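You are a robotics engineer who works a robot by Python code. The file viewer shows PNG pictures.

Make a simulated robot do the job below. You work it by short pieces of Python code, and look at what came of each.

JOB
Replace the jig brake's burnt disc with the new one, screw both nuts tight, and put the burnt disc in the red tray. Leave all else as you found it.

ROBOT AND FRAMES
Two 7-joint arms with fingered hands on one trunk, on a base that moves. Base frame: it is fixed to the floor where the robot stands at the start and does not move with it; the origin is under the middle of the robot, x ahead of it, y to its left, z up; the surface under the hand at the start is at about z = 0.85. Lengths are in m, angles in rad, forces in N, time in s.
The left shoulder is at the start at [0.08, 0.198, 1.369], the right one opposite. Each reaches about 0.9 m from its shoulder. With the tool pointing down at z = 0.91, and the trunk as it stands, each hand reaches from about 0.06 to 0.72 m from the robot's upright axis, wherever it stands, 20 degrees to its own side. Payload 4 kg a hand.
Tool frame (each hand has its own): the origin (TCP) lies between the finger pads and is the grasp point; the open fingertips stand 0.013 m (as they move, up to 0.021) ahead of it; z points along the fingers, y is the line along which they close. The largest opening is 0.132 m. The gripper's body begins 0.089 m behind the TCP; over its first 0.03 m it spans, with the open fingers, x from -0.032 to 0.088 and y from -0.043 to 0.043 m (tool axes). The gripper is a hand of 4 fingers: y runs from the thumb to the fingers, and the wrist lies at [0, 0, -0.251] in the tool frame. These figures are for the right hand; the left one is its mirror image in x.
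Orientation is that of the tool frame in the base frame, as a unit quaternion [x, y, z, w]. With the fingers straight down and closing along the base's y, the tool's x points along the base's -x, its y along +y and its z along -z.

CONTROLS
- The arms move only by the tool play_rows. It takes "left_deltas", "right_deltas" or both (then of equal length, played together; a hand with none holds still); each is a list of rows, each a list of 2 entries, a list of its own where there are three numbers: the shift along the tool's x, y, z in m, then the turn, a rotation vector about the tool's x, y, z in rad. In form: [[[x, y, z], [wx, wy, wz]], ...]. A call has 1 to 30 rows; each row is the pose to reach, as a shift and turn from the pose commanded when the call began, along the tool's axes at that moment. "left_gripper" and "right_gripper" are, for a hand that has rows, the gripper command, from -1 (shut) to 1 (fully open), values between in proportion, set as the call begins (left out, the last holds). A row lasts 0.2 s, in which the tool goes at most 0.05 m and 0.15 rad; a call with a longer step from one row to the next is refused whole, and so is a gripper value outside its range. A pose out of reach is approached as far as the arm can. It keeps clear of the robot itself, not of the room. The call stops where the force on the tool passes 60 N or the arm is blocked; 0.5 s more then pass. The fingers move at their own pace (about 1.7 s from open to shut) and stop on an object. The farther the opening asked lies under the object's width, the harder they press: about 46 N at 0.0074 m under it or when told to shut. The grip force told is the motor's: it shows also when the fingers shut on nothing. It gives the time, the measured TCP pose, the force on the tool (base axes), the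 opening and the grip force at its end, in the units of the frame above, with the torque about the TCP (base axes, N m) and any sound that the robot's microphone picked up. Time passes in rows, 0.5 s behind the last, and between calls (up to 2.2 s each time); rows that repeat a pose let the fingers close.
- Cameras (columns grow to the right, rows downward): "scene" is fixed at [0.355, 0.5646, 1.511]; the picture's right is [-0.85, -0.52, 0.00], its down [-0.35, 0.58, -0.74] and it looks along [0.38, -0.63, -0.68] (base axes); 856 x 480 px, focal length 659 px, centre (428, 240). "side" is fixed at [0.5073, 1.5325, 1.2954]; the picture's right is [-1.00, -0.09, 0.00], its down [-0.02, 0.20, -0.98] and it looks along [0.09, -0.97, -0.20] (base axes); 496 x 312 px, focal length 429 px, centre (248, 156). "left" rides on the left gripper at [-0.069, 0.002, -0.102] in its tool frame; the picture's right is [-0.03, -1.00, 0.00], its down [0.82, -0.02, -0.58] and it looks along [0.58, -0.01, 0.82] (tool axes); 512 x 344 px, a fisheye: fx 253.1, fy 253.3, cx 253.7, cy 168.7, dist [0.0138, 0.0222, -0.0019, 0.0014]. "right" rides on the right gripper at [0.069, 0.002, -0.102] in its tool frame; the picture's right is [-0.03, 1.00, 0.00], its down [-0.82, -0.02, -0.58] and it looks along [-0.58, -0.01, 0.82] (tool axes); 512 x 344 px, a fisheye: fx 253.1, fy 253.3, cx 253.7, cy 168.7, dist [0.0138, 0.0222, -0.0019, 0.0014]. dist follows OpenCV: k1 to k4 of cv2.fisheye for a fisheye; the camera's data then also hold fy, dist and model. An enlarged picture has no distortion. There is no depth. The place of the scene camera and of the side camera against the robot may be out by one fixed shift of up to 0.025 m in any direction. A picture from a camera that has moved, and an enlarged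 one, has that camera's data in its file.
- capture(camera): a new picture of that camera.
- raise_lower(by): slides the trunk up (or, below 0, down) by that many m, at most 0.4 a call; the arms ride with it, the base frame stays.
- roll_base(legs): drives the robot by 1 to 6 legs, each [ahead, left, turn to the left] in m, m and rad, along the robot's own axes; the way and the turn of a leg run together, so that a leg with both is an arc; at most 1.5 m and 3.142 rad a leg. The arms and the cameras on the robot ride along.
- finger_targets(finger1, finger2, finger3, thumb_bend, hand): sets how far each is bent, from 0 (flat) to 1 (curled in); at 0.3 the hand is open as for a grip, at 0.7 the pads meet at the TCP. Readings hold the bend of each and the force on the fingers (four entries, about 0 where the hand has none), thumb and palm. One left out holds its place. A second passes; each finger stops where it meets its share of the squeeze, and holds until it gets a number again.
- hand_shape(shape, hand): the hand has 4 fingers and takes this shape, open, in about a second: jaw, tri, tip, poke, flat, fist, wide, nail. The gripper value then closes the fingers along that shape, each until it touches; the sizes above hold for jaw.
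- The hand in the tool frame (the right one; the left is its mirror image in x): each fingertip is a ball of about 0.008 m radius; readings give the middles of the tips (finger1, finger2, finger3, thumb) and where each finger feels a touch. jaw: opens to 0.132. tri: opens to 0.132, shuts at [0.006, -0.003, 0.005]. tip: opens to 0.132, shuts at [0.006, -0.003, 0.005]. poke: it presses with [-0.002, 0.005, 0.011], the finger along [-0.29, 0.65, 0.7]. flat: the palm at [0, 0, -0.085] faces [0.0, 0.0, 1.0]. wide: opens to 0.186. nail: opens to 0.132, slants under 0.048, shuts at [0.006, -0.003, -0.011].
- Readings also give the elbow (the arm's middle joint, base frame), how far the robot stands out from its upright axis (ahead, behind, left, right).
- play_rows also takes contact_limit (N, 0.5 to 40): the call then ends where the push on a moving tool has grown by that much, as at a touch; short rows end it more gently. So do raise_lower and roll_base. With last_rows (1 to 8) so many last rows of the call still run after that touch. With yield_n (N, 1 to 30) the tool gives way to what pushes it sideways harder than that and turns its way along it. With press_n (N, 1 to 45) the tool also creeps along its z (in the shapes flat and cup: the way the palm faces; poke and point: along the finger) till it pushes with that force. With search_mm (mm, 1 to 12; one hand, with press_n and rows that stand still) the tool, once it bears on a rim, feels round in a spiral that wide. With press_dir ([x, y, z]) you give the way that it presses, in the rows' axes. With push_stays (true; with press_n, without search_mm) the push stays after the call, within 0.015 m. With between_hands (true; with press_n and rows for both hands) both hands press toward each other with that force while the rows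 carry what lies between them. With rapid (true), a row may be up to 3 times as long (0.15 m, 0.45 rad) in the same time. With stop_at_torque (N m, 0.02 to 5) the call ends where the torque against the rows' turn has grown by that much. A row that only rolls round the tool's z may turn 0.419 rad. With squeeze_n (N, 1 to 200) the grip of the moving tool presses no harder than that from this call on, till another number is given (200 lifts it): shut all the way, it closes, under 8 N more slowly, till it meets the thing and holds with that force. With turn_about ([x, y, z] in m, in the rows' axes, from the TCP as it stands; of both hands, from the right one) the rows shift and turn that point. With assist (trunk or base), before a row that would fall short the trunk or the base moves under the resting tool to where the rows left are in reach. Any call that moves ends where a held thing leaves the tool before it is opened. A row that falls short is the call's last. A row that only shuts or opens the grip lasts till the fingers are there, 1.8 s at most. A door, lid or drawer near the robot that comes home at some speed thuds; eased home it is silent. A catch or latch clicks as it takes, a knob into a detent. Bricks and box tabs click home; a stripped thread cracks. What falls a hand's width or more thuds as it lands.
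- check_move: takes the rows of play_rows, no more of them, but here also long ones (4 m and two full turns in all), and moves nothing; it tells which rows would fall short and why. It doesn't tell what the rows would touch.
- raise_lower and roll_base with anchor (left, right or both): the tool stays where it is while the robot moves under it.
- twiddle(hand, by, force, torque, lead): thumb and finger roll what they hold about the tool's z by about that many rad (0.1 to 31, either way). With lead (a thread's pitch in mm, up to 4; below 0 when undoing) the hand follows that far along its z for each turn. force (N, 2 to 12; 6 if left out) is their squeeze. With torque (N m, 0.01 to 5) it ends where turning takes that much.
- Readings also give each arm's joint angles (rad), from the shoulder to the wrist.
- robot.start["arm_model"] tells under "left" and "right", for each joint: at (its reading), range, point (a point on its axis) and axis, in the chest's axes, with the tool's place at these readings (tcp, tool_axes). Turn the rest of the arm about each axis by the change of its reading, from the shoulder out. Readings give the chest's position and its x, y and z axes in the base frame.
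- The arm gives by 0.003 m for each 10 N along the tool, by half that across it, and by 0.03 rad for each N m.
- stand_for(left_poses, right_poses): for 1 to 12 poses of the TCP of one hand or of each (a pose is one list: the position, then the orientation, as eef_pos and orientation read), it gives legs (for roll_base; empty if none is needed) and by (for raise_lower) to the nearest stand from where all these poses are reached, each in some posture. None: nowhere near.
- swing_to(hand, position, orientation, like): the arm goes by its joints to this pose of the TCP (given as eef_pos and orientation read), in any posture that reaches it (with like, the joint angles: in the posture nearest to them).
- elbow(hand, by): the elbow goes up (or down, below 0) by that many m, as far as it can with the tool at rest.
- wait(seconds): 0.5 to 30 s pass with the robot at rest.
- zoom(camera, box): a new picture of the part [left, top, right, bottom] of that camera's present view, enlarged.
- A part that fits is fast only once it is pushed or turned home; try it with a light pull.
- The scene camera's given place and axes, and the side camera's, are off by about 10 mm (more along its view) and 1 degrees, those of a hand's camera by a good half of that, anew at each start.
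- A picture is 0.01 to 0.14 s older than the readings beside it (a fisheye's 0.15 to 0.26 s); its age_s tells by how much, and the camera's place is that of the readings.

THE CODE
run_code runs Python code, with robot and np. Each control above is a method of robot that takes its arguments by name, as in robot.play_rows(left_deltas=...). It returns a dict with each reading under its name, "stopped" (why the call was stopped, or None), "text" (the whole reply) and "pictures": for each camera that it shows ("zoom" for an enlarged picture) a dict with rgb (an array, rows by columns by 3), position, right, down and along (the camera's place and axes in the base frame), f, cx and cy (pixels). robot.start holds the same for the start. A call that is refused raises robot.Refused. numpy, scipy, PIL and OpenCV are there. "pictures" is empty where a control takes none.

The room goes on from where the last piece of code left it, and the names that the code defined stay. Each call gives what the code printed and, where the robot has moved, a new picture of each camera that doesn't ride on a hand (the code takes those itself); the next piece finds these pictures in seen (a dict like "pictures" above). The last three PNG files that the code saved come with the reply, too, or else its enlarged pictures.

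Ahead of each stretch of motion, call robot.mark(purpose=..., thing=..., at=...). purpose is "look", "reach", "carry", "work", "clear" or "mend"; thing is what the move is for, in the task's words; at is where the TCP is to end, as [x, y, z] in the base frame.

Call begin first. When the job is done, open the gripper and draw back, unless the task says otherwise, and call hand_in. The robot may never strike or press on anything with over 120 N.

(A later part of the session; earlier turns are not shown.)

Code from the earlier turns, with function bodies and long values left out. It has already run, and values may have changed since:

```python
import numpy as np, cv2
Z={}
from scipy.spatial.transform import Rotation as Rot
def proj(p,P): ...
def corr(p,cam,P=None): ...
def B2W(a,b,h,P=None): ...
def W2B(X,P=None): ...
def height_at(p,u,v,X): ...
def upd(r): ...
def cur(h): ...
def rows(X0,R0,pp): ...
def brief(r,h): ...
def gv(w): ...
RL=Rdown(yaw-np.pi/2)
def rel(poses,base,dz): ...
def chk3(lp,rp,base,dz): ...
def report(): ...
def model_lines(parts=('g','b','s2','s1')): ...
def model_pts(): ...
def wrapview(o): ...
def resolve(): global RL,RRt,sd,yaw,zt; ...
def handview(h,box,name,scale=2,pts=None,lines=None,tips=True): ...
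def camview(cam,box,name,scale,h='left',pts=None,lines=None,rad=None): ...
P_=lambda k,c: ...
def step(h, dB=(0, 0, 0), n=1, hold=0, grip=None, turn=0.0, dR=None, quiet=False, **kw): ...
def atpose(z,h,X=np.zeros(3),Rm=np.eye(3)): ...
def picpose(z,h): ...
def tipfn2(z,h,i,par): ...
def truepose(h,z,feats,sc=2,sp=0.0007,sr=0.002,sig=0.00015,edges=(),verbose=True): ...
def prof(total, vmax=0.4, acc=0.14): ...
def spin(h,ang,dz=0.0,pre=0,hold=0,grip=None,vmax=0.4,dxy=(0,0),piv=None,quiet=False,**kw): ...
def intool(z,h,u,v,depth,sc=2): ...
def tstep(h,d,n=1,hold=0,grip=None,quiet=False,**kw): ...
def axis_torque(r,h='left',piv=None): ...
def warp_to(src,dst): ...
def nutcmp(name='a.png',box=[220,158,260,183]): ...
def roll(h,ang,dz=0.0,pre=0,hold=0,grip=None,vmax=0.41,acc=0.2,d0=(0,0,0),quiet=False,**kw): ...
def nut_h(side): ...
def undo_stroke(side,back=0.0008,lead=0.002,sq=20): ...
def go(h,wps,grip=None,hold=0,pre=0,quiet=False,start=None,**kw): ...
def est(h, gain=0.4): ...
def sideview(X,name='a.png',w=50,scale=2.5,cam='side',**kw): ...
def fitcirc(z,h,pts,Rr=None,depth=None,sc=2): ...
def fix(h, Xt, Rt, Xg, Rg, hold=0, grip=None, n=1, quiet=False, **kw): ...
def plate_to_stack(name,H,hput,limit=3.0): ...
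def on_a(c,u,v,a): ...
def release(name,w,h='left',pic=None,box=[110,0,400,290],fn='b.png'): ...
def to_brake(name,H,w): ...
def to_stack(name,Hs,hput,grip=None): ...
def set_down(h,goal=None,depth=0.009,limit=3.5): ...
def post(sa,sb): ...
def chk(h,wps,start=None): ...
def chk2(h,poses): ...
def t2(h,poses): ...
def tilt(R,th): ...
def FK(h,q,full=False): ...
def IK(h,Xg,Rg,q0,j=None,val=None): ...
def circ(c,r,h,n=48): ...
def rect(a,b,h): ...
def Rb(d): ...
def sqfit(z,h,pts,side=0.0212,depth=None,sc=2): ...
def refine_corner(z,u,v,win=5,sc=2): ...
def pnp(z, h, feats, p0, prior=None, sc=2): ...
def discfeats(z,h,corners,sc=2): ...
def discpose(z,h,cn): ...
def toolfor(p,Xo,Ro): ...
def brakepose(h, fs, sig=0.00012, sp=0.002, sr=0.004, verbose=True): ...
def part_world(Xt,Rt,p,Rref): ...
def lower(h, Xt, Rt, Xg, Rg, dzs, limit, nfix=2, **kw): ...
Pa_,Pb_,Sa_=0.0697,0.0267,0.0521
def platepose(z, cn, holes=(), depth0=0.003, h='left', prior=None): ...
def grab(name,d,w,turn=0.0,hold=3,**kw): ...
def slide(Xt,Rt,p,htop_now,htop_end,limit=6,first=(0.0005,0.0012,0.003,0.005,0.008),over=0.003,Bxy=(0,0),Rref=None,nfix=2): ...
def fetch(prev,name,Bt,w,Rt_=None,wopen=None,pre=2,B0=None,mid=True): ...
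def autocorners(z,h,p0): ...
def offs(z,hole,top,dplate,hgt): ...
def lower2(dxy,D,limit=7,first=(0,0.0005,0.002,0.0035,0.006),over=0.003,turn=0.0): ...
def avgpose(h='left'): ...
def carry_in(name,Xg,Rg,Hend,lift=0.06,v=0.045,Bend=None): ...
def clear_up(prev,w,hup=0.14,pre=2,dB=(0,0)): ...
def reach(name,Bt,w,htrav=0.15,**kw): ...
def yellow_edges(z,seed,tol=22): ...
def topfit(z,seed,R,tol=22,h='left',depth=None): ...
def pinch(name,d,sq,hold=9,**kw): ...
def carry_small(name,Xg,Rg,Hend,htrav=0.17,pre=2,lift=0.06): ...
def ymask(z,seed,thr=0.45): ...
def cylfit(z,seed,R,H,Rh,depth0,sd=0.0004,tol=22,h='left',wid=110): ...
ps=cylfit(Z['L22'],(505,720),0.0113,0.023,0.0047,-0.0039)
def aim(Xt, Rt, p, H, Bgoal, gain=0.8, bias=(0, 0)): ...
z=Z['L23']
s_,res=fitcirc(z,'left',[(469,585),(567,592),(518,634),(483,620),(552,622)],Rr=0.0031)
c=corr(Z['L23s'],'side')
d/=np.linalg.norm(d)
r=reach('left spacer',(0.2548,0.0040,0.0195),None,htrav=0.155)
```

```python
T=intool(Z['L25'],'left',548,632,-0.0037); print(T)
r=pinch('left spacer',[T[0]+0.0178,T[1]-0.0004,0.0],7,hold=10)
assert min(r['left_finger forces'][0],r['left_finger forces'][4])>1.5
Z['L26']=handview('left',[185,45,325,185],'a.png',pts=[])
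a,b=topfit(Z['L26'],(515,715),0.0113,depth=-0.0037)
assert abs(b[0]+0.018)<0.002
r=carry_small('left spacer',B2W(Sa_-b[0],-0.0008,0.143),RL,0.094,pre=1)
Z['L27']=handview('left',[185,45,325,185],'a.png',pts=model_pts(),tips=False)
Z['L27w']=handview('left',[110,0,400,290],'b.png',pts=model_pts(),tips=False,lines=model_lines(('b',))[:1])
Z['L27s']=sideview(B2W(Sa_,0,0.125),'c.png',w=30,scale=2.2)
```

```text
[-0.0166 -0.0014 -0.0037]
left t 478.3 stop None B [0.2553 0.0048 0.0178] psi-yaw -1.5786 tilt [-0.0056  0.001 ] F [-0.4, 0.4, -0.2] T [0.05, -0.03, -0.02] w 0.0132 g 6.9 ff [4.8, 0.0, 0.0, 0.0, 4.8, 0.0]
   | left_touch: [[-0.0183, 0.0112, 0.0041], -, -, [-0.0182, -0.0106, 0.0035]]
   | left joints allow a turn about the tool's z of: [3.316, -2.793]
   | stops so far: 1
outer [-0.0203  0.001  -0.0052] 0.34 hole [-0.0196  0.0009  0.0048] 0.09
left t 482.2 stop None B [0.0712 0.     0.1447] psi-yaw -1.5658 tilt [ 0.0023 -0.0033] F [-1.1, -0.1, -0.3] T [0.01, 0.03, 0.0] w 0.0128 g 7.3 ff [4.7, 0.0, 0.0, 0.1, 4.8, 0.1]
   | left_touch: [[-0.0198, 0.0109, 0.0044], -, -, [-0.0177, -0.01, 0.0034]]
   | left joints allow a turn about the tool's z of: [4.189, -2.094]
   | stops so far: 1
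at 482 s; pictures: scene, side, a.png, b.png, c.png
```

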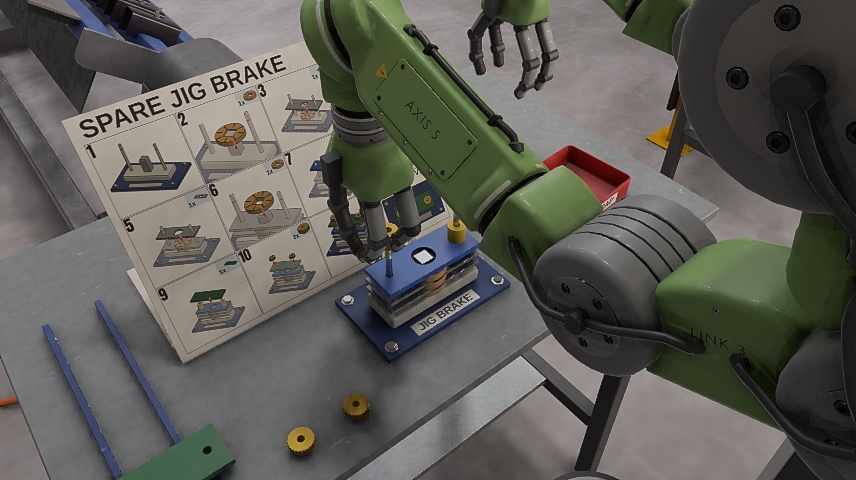

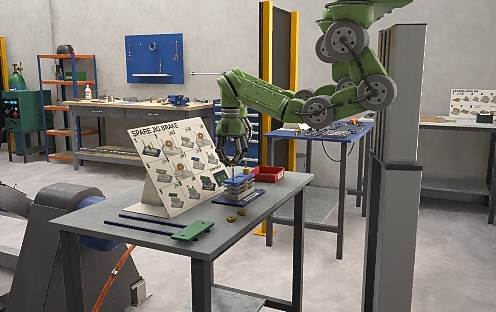

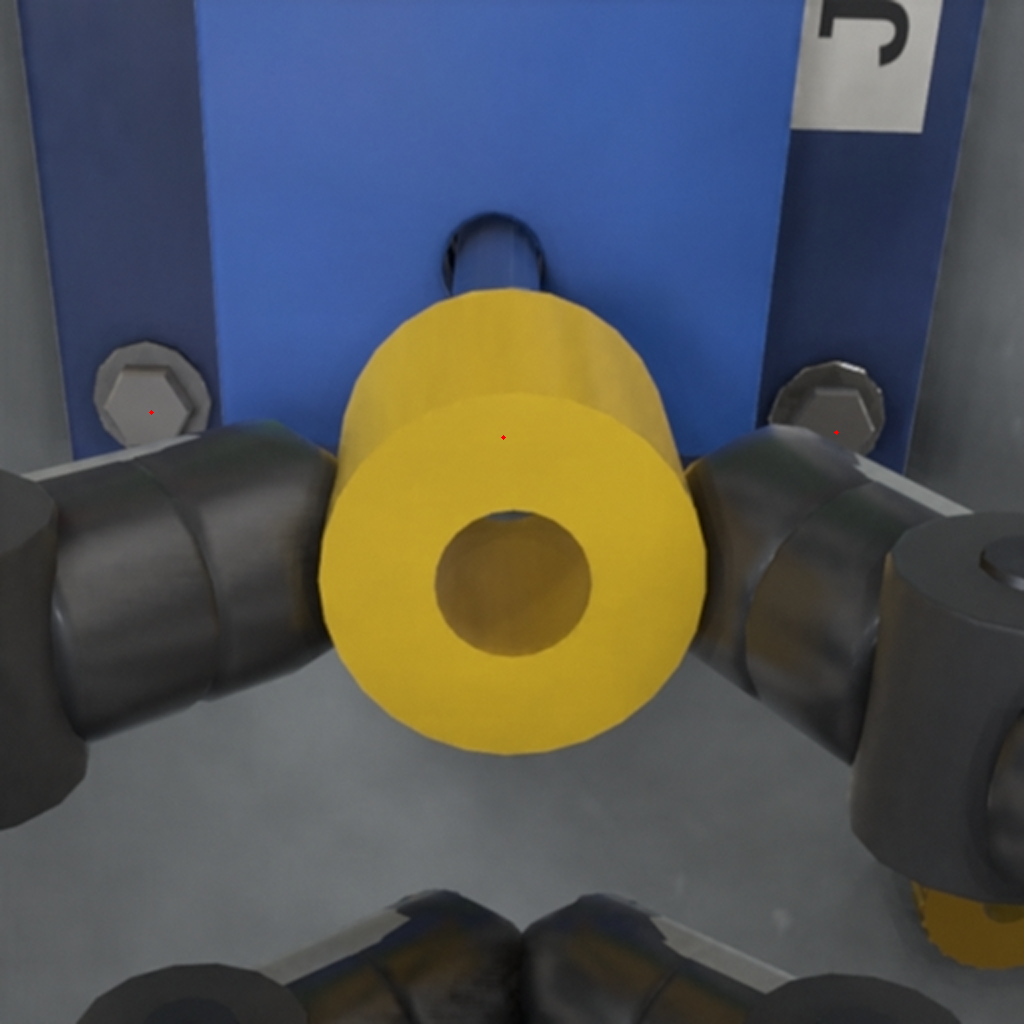

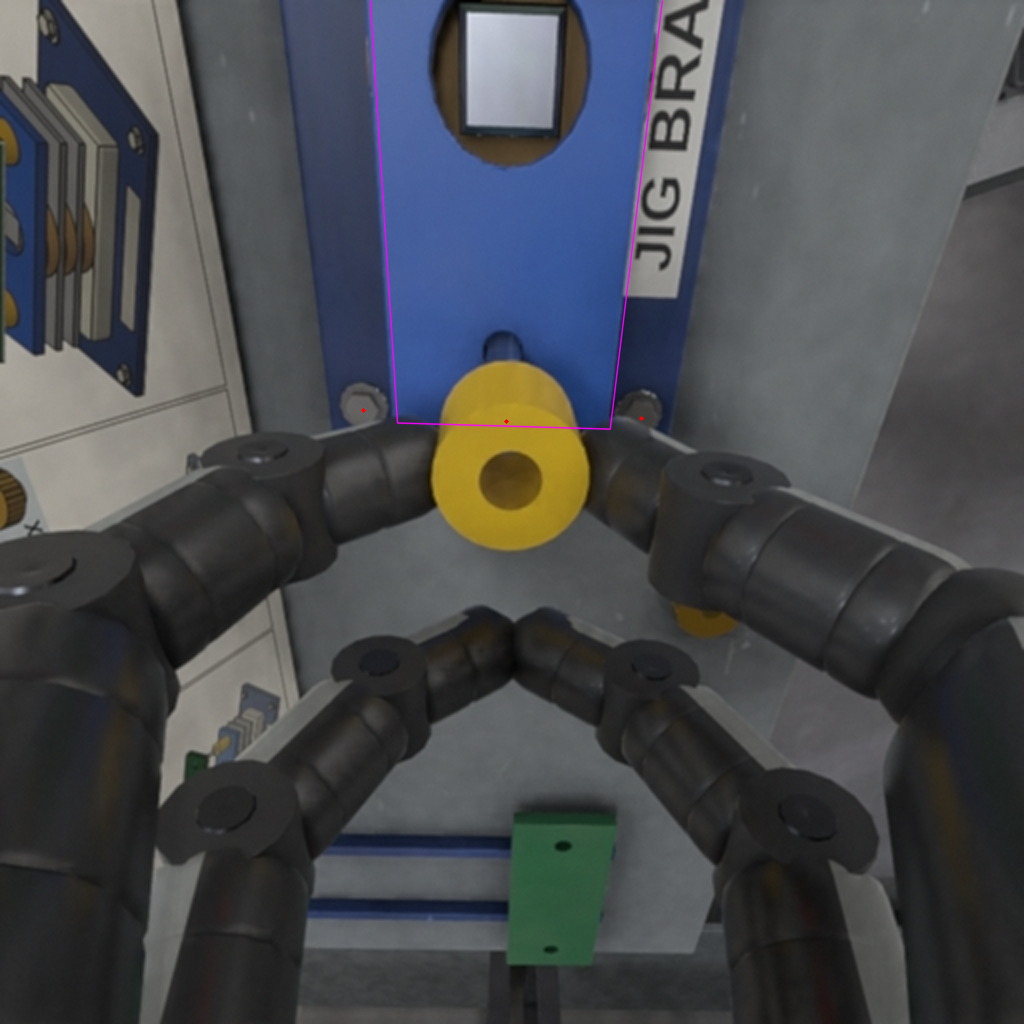

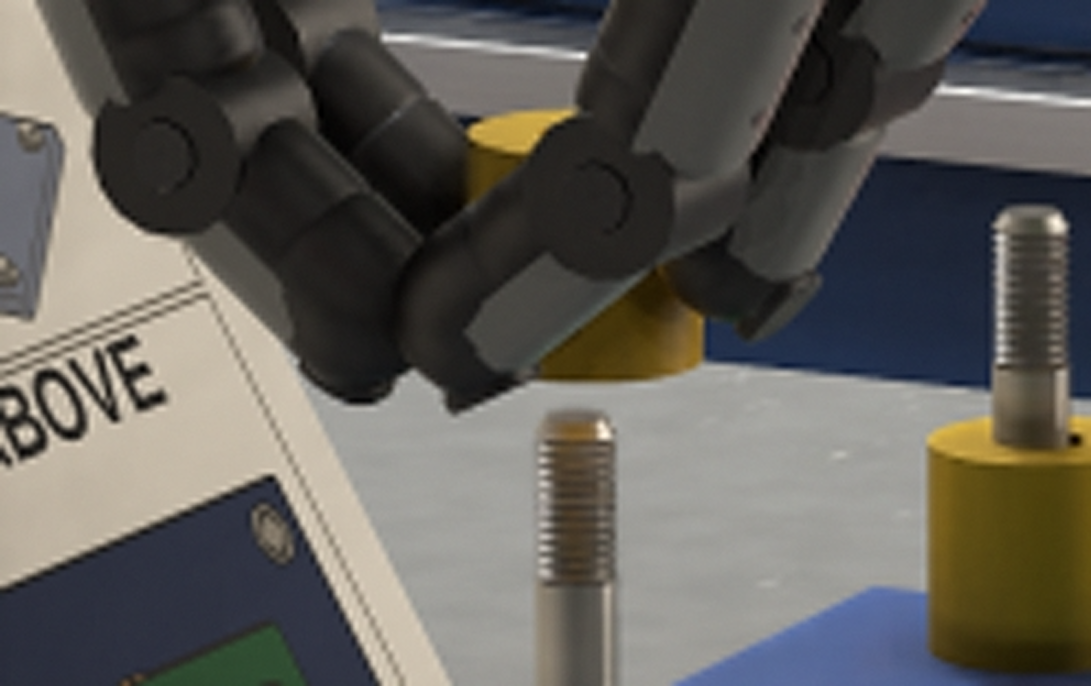

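```python
ps=cylfit(Z['L27'],(515,705),0.0113,0.023,0.0047,-0.0055)
w=Z['L27w']; n=Z['L27']
Xt,Rt=brakepose('left',[(n,P_('bolt','FL'),147,404),(n,P_('bolt','NL'),833,423),(w,post(-1,1),466,10),(w,post(-1,-1),556,12),(w,post(1,-1),553,129),(w,post(1,1),465,126),(n,B2W(Sa_,0,0.074),496,262)],sp=0.001,sr=0.002)
Xo,Ro=part_world(Xt,Rt,ps,RL); print('bottom',W2B(Xo+Ro@[0,0,0.023])-[Sa_,0,0])
c=corr(Z['L27s'],'side'); print('side px: bottom',proj(c,Xo+Ro@[0,0,0.023])*2.2,'top',proj(c,Xo)*2.2,'stud',proj(c,B2W(Sa_,0,0.1203))*2.2)
```

```text
cyl [-0.0203  0.0008 -0.0052 -0.0142  0.0322  0.0046] res 0.12
corr [-1.9714  0.5739  0.5474  3.0286 -2.5247 -3.1641] res mm [0.26 0.32 0.13 0.28 0.42 0.32 0.16]
part B [ 0.0507 -0.0012  0.1504] rot err (tool axes) [-0.0189  0.0336 -0.0018]
bottom [-0.0006 -0.0008  0.1274]
side px: bottom [[586.6775 348.2214]] top [[593.0852 113.6587]] stud [[577.3079 420.2236]]
at 482 s; pictures: none, as the robot has not moved
```

```python
X0,R0=cur('left'); D=0.1265-0.074
Xg=X0+B2W(0.0005,0.0,0)-B2W(0,0,0)
dzs=[0.0015,0.0035,0.005,0.0065,0.008,0.012,0.017,0.0205,0.0225,0.025]+list(np.linspace(0.025,D-0.004,6)[1:])+list(np.arange(D-0.002,D+0.0031,0.0015))
r=lower('left',X0,R0,Xg,R0,dzs,3.5,nfix=1)
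Z['L28']=handview('left',[185,45,325,185],'a.png',pts=model_pts(),tips=False)
Z['L28s']=sideview(B2W(Sa_,0,0.10),'c.png',w=40,scale=2.2)
```

```text
left t 486.4 stop None B [ 0.0731 -0.      0.0916] psi-yaw -1.5686 tilt [ 0.0035 -0.0049] F [-0.2, -0.4, 2.1] T [-0.02, 0.05, 0.0] w 0.0127 g 7.0 ff [5.9, 0.1, 0.0, 0.0, 6.3, 0.1]
   | left_touch: [[-0.0192, 0.0106, 0.0039], -, -, [-0.0181, -0.0098, 0.0044]]
   | left joints allow a turn about the tool's z of: [4.189, -2.269]
   | stops so far: 1
at 486 s; pictures: scene, side, a.png, c.png
```

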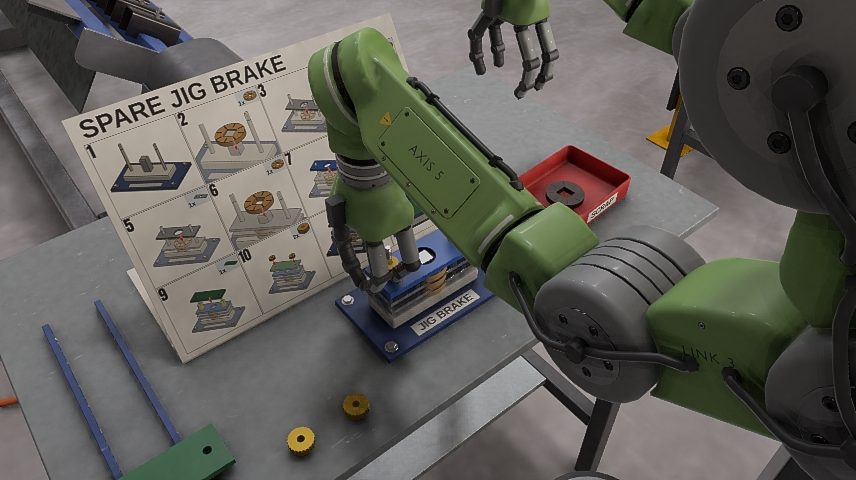

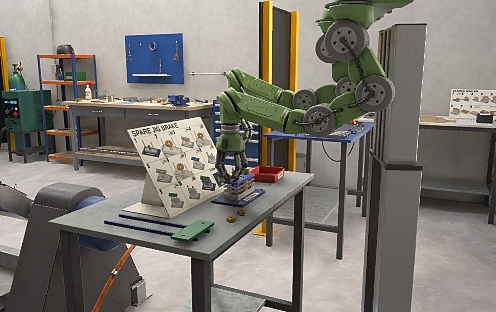

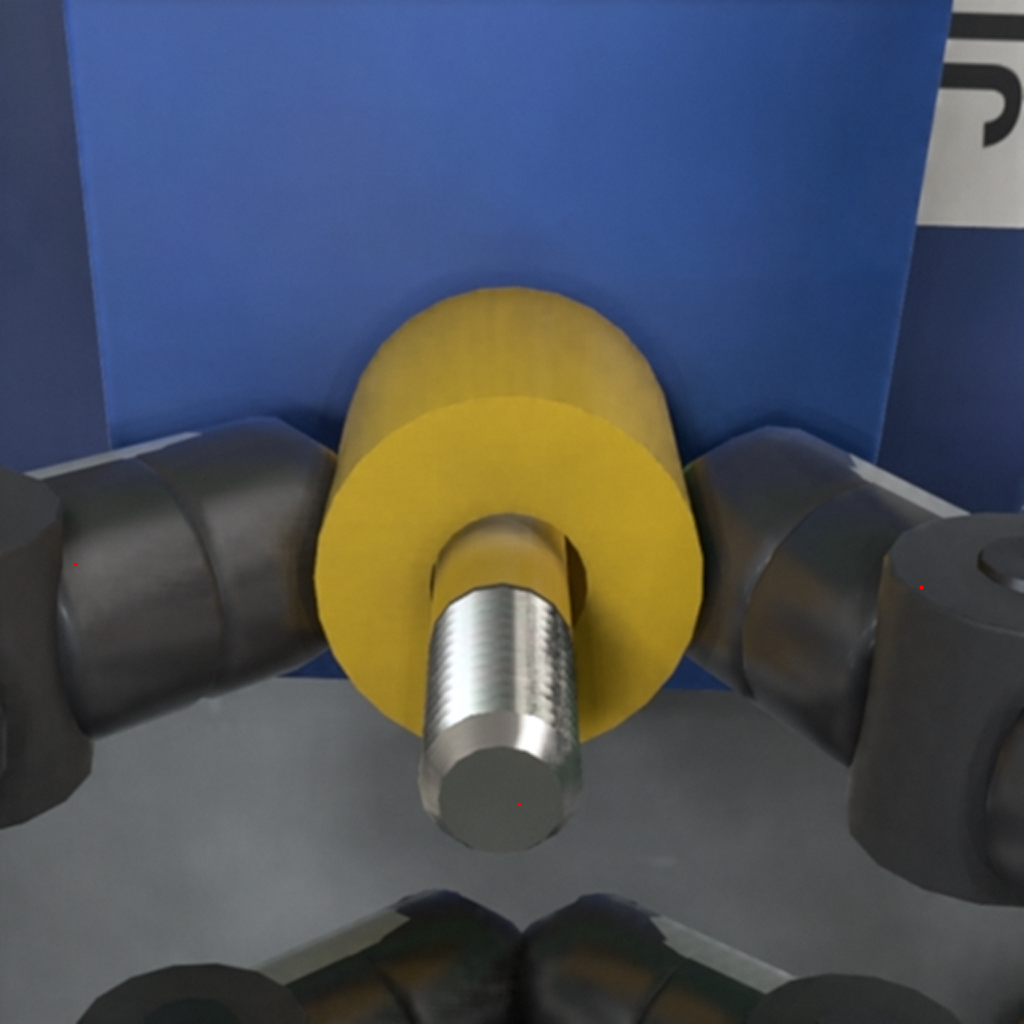

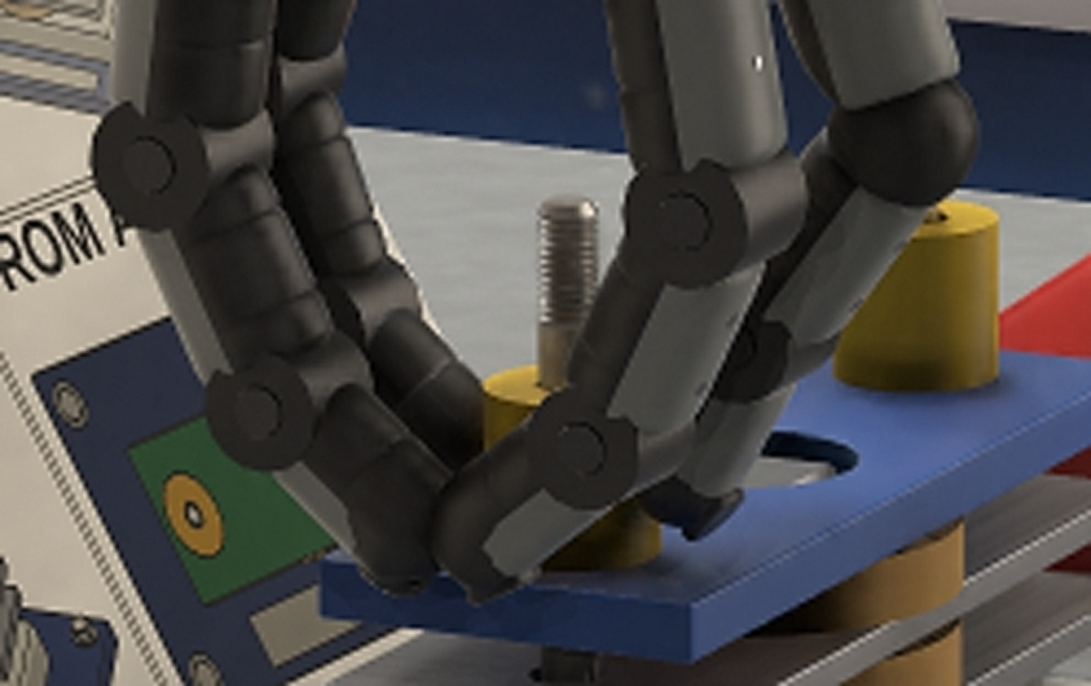

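```python
r=fetch('left spacer','green plate',(0.370,-0.0364,0.021),0.067)
Z['L29']=handview('left',[110,0,400,290],'a.png',pts=[])
Z['L29s']=sideview(B2W(0,0,0.085),'c.png',w=56,scale=2.2)
```

```text
left t 492.9 stop None B [ 0.3698 -0.038   0.0219] psi-yaw -1.5686 tilt [-0.0012  0.0016] F [-0.1, -0.4, 0.1] T [-0.03, -0.01, 0.0] w 0.0672 g 0.0 ff [0.0, 0.1, 0.0, 0.0, 0.1, 0.0]
   | left joints allow a turn about the tool's z of: [3.142, -3.142]
   | stops so far: 1
at 493 s; pictures: scene, side, a.png, c.png
```

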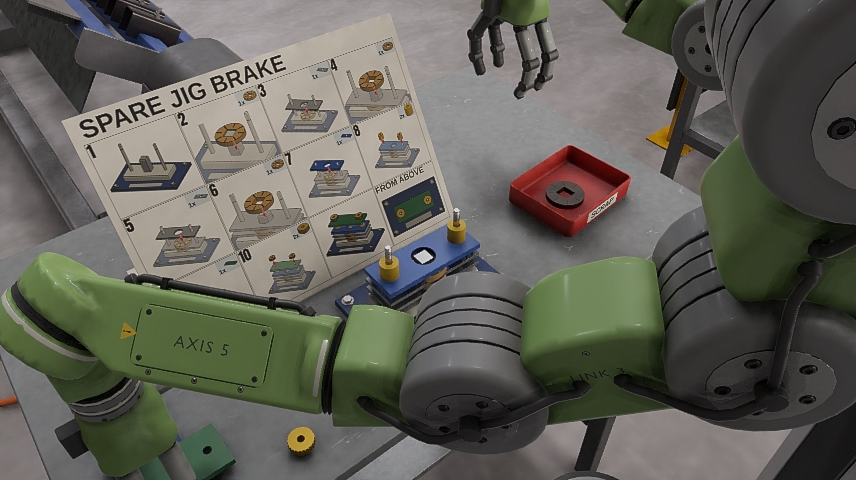

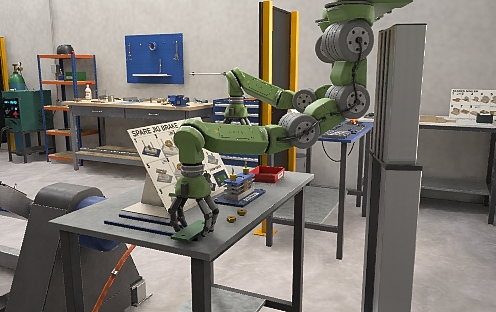

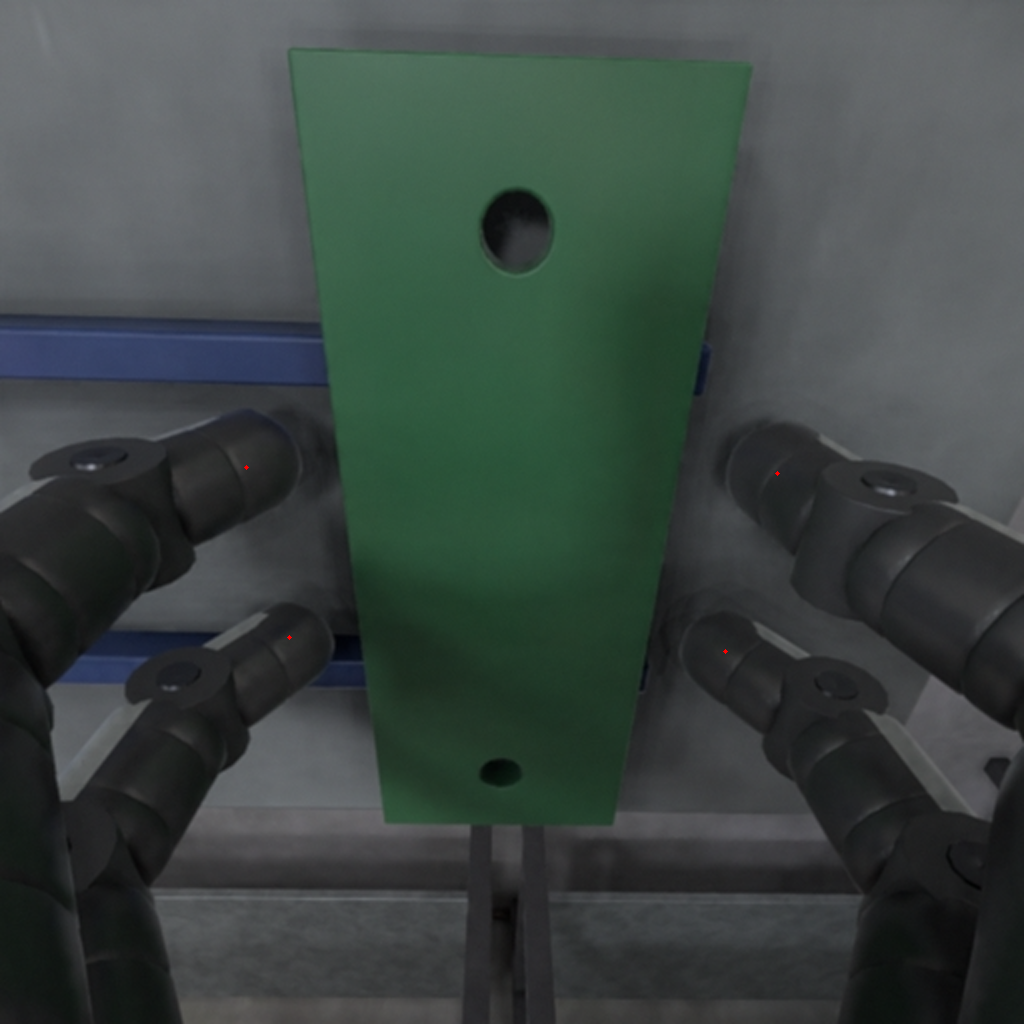

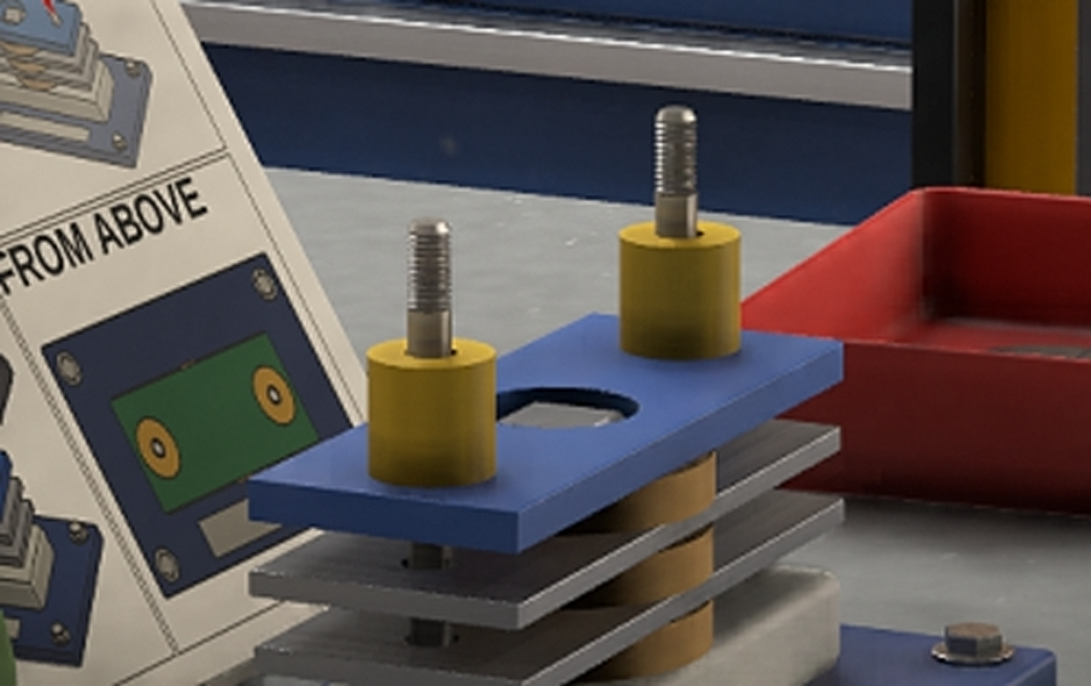

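```python
p=platepose(Z['L29'],[(290,48),(751,66),(612,825),(386,821)],[(516,231),(500,772)])
assert np.abs(p[:2]).max()<0.005 and abs(p[2]-0.0038)<0.003
r=grab('green plate',[p[0],p[1],p[2]-0.0018],0.047,turn=p[5],squeeze_n=30)
assert min(r['left_finger forces'][i] for i in (0,1,2,4))>5
r=carry_in('green plate',B2W(0.0,-0.0005,0.1335),RL,0.1053)
r=upd(robot.wait(seconds=0.5))
Z['L30']=handview('left',[110,0,400,290],'a.png',pts=model_pts(),tips=False)
Z['L30n']=handview('left',[232,12,282,62],'b.png',pts=[],tips=False)
Z['L30s']=sideview(B2W(0.03,0,0.122),'c.png',w=34,scale=2.2)
```

```text
part in tool [ 0.0012  0.0008  0.005   0.0069  0.0007 -0.0009] res mm 0.18
left t 494.1 stop None B [ 0.3706 -0.0363  0.0201] psi-yaw -1.5686 tilt [-0.0028  0.0005] F [0.2, 0.8, -0.6] T [-0.05, 0.04, -0.02] w 0.0485 g 19.7 ff [24.5, 24.3, 23.5, 0.1, 25.3, 0.0]
   | left_touch: [[-0.0172, 0.0281, 0.0039], [0.018, 0.0271, 0.0046], [0.0179, -0.0268, 0.0035], [-0.0191, -0.0257, 0.0037]]
   | left joints allow a turn about the tool's z of: [2.967, -3.142]
   | stops so far: 1
left t 499.2 stop None B [ 0.0009 -0.0015  0.1324] psi-yaw -1.5686 tilt [-0.0012  0.0016] F [0.7, 0.4, -2.4] T [-0.03, 0.0, 0.0] w 0.0495 g 13.9 ff [12.0, 11.1, 11.2, 0.0, 11.8, 0.0]
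   | left_touch: [[-0.0178, 0.0265, 0.0047], [0.0181, 0.0273, 0.0051], [0.0177, -0.0272, 0.0051], [-0.0192, -0.0266, 0.0057]]
   | left joints allow a turn about the tool's z of: [4.363, -1.92]
   | stops so far: 1
at 500 s; pictures: scene, side, a.png, b.png, c.png
```

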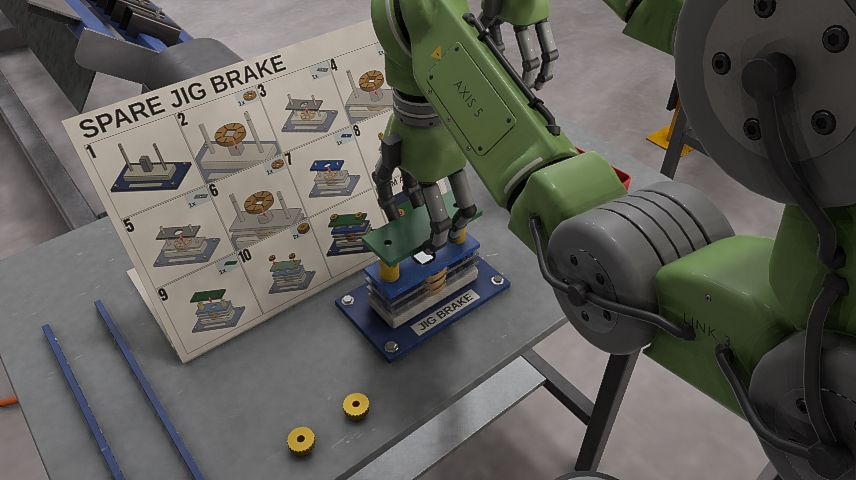

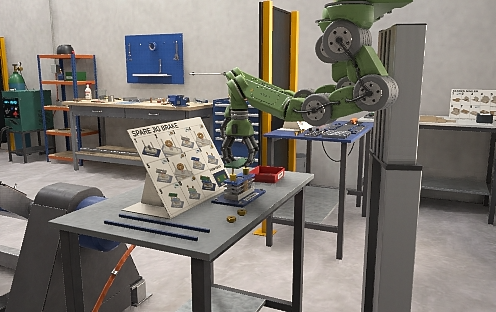

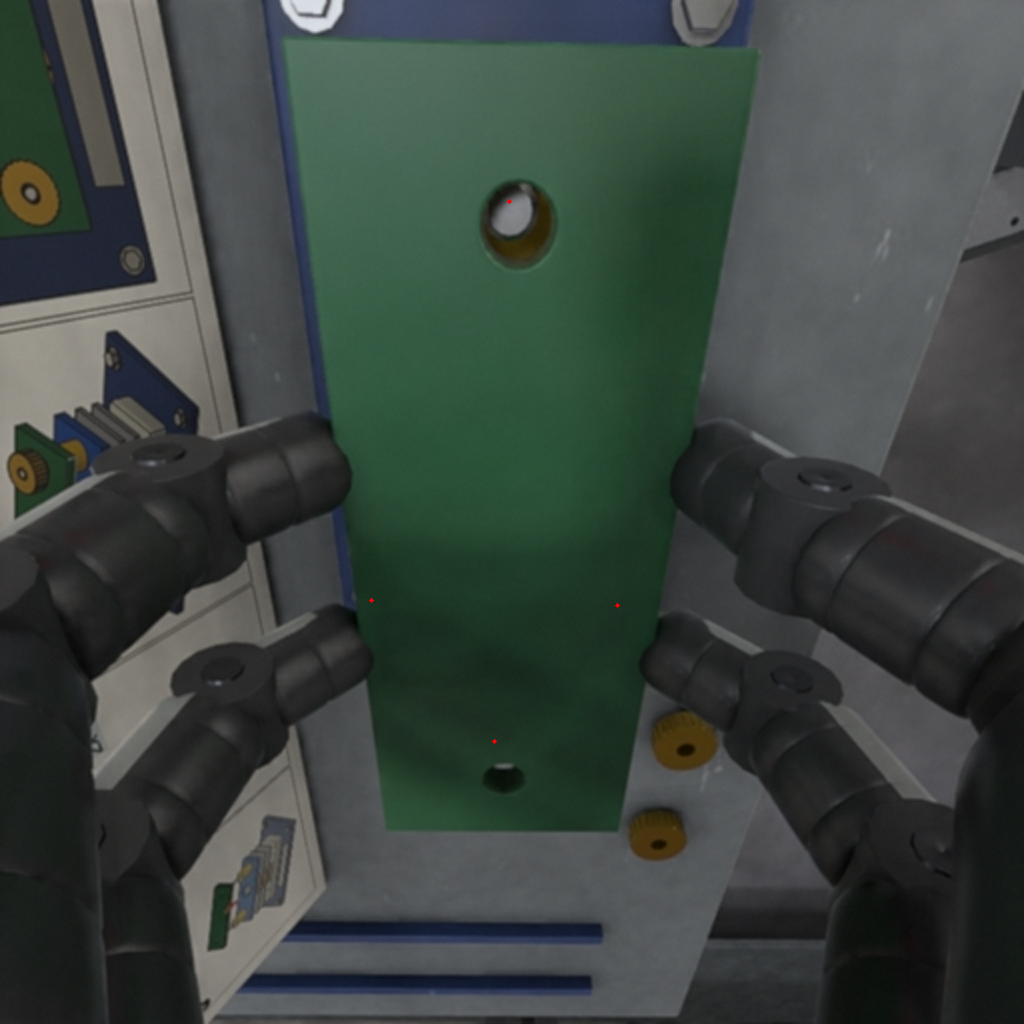

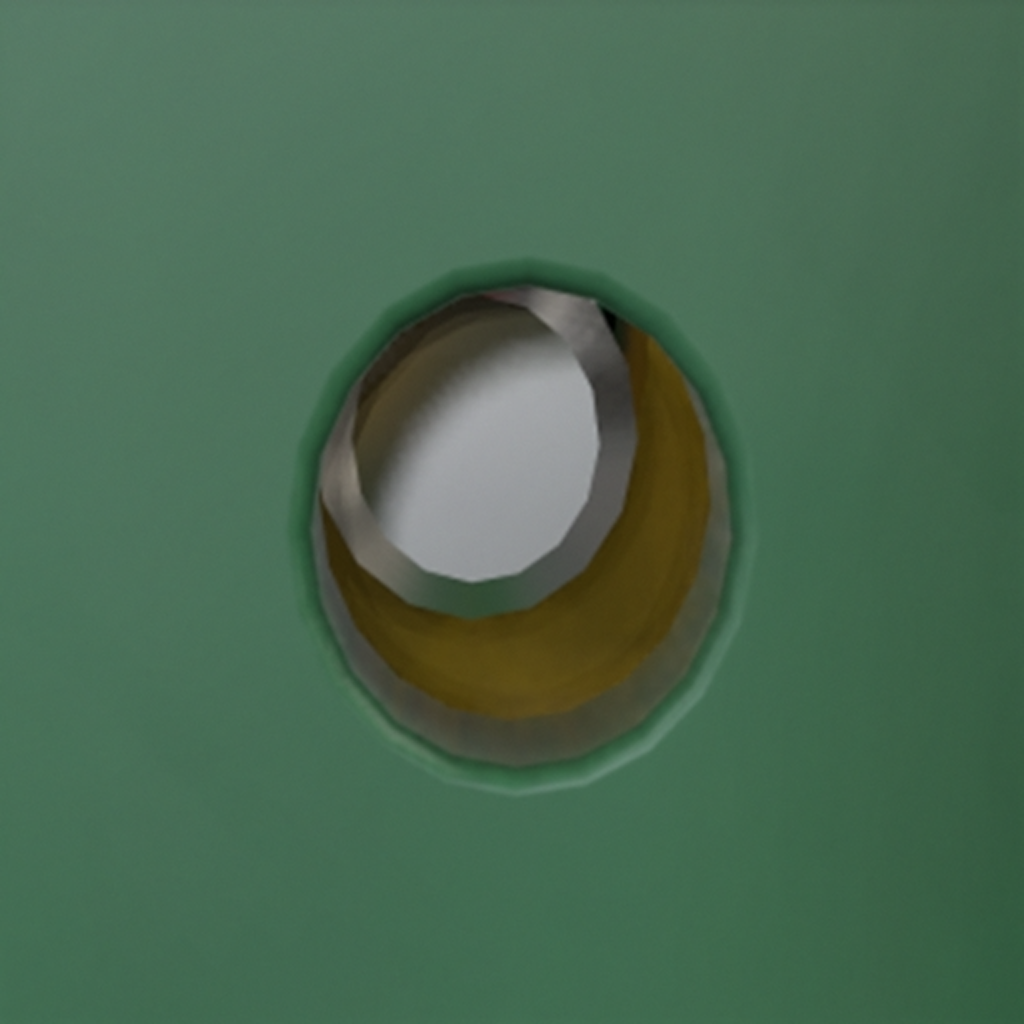

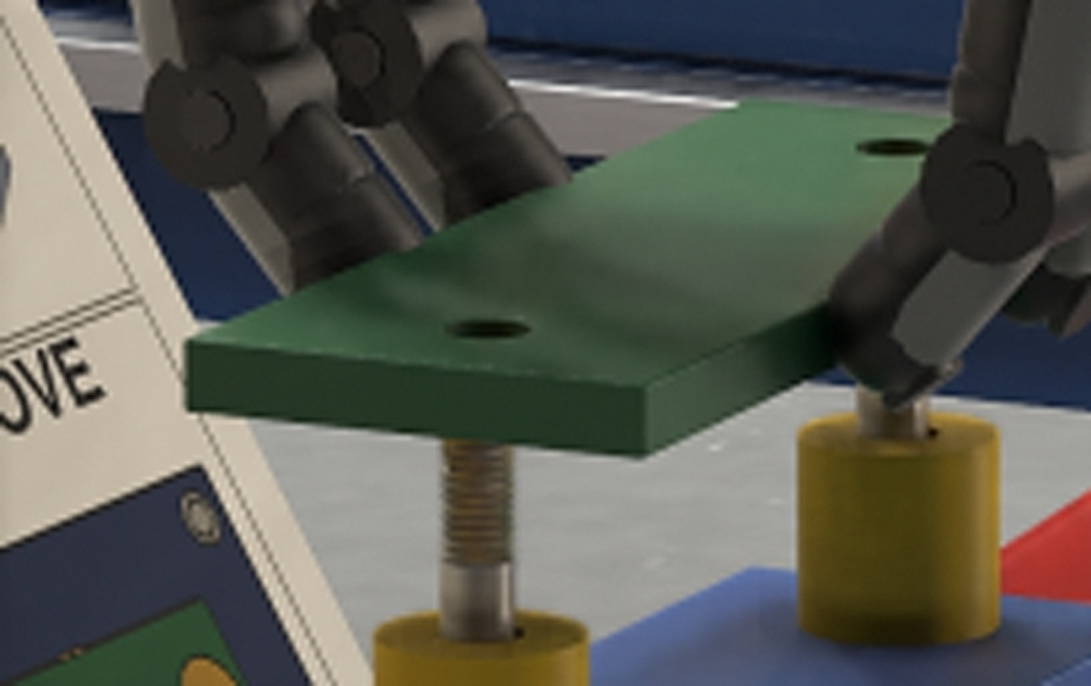

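```python
print(W2B(cur('left')[0]))
X0,R0=cur('left'); D=0.1295-0.1039
Xg=X0+B2W(-0.001,0.0007,0)-B2W(0,0,0); Rg=R0@Rot.from_rotvec([0,0,0.008]).as_matrix()
dzs=[0.0,0.001,0.003,0.005,0.009,0.013,0.016,0.018,0.020,0.022]+list(np.arange(D-0.002,D+0.0036,0.0013))
r=lower('left',X0,R0,Xg,Rg,dzs,7,nfix=1)
Z['L31n']=handview('left',[232,12,282,62],'a.png',pts=[],tips=False)
Z['L31f']=handview('left',[225,200,275,250],'b.png',pts=[],tips=False)
z2=sideview(B2W(0,0,0.095),'c.png',w=56,scale=2.2,lines=model_lines(('g',))[:1])
```

```text
[ 0.0025 -0.0017  0.1311]
left t 503.5 stop stopped in row 15 (left hand): the force on the tool changed by as much as was asked; the commanded pose now lies on the row's line, as far along as the tool got B [ 0.0005 -0.0006  0.1051] psi-yaw -1.5786 tilt [-0.0018  0.0061] F [1.3, 0.6, 0.9] T [0.0, 0.0, 0.01] w 0.0494 g 13.7 ff [12.5, 12.0, 11.1, 0.0, 12.1, 0.0]
   | left_touch: [[-0.0172, 0.0268, 0.0048], [0.0182, 0.0268, 0.0048], [0.0187, -0.0276, 0.0053], [-0.0191, -0.0265, 0.005]]
   | left joints allow a turn about the tool's z of: [4.363, -2.094]
   | stops so far: 1
   | stopped in row 15 (left hand): the force on the tool changed by as much as was asked; the commanded pose now lies on the row's line, as far along as the tool got
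at 504 s; pictures: scene, side, a.png, b.png, c.png
```

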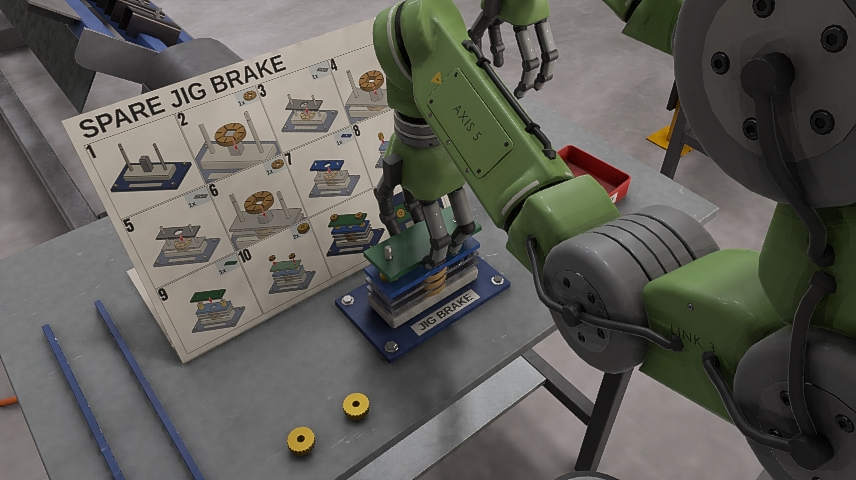

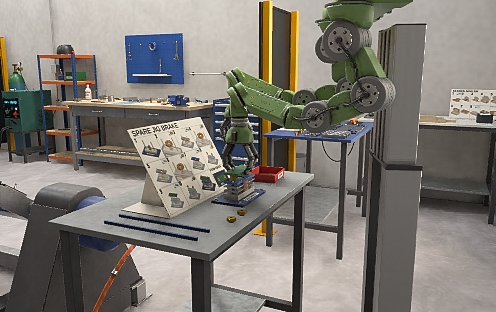

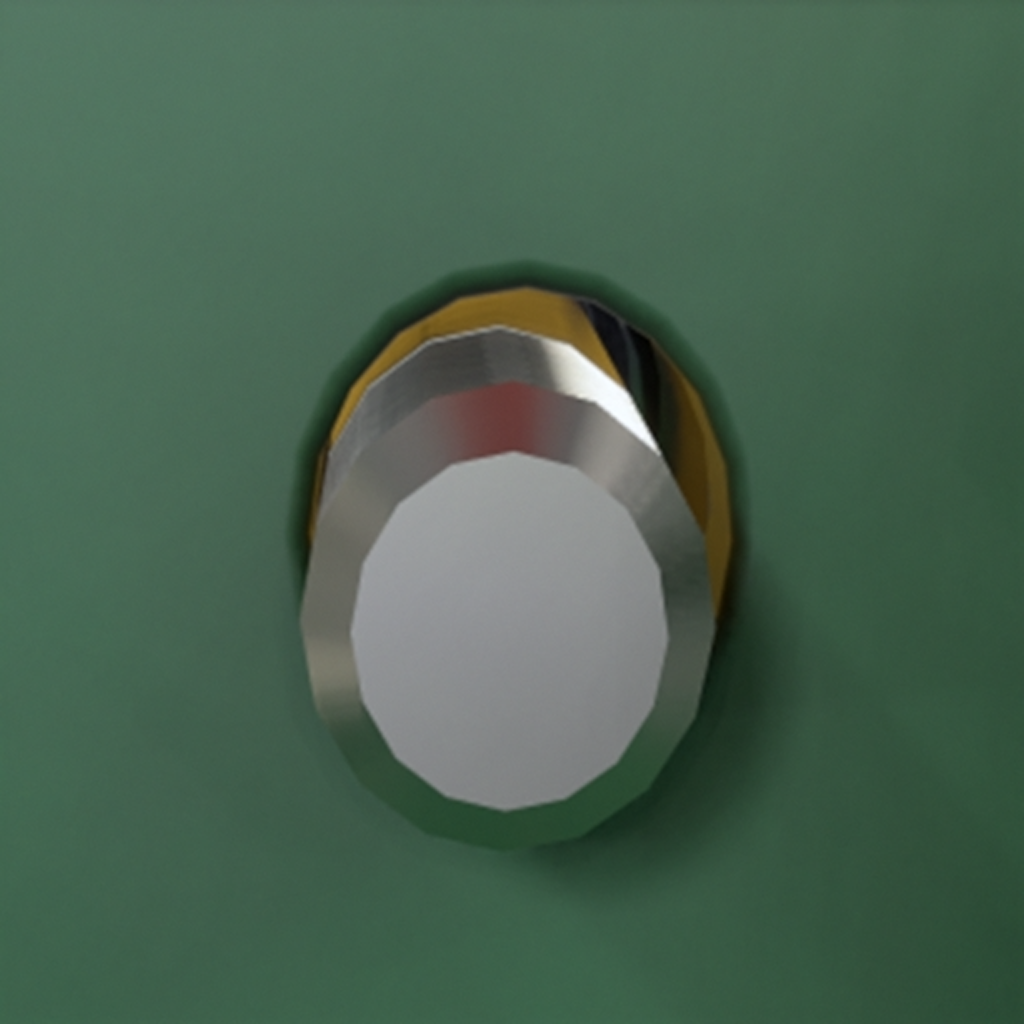

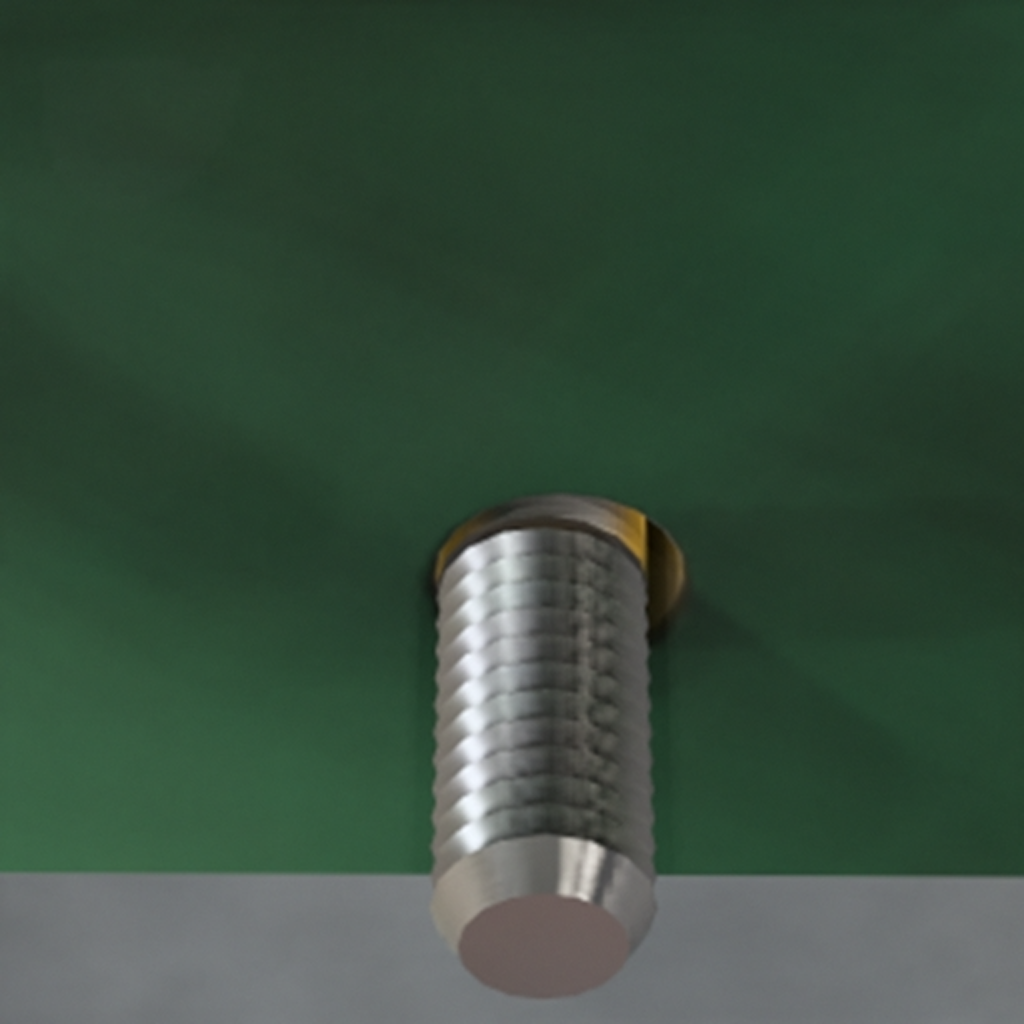

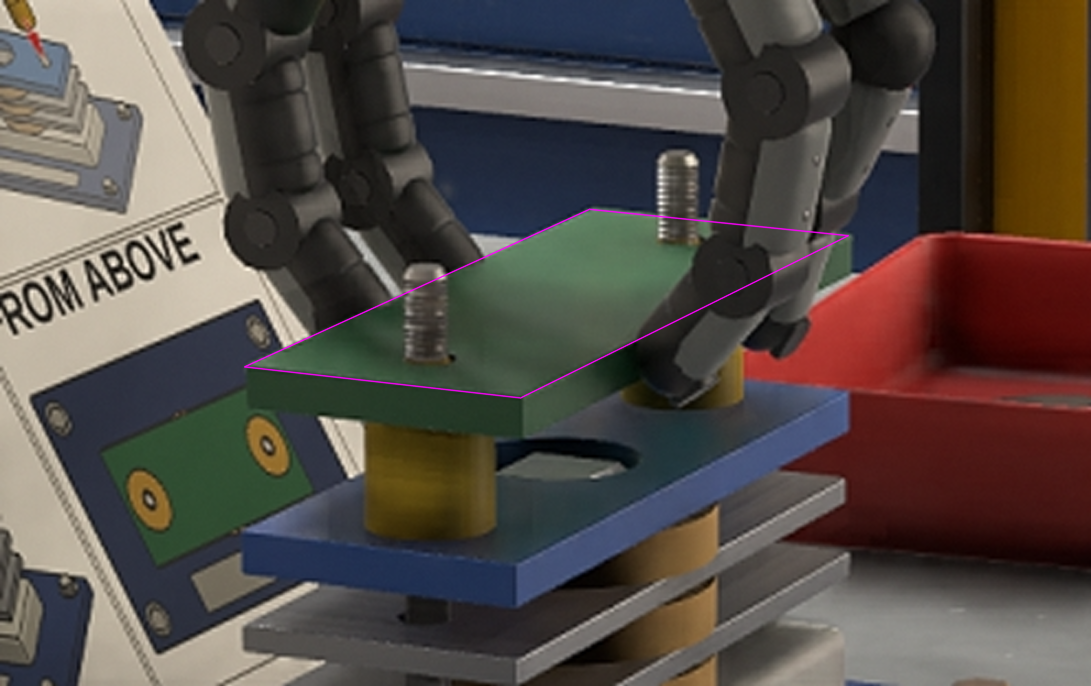

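```python
r=clear_up('green plate',0.066,0.15); brief(r,'left')
r=reach('right nut',(0.1833,-0.0856,0.019),0.044)
Z['N0']=handview('left',[185,45,325,185],'a.png',pts=[])
Z['N0s']=sideview(B2W(0,0,0.095),'c.png',w=56,scale=2.2,lines=model_lines(('g',))[:1])
```

```text
left t 505.9 stop None B [ 0.001  -0.0022  0.1499] psi-yaw -1.5786 tilt [ 0.0023 -0.0033] F [-1.3, 0.7, -0.4] T [0.02, 0.04, 0.0] w 0.0653 g 0.2 ff [0.1, 0.0, 0.1, 0.0, 0.1, 0.0]
   | left joints allow a turn about the tool's z of: [4.363, -1.92]
   | stops so far: 1
left t 509.2 stop None B [ 0.1825 -0.0838  0.0202] psi-yaw -1.5686 tilt [ 0.0028 -0.0005] F [0.2, -0.4, 0.6] T [-0.03, 0.03, 0.03] w 0.0444 g 0.0 ff [0.1, 0.0, 0.0, 0.1, 0.1, 0.1]
   | left joints allow a turn about the tool's z of: [3.491, -2.793]
   | stops so far: 1
at 509 s; pictures: scene, side, a.png, c.png
```

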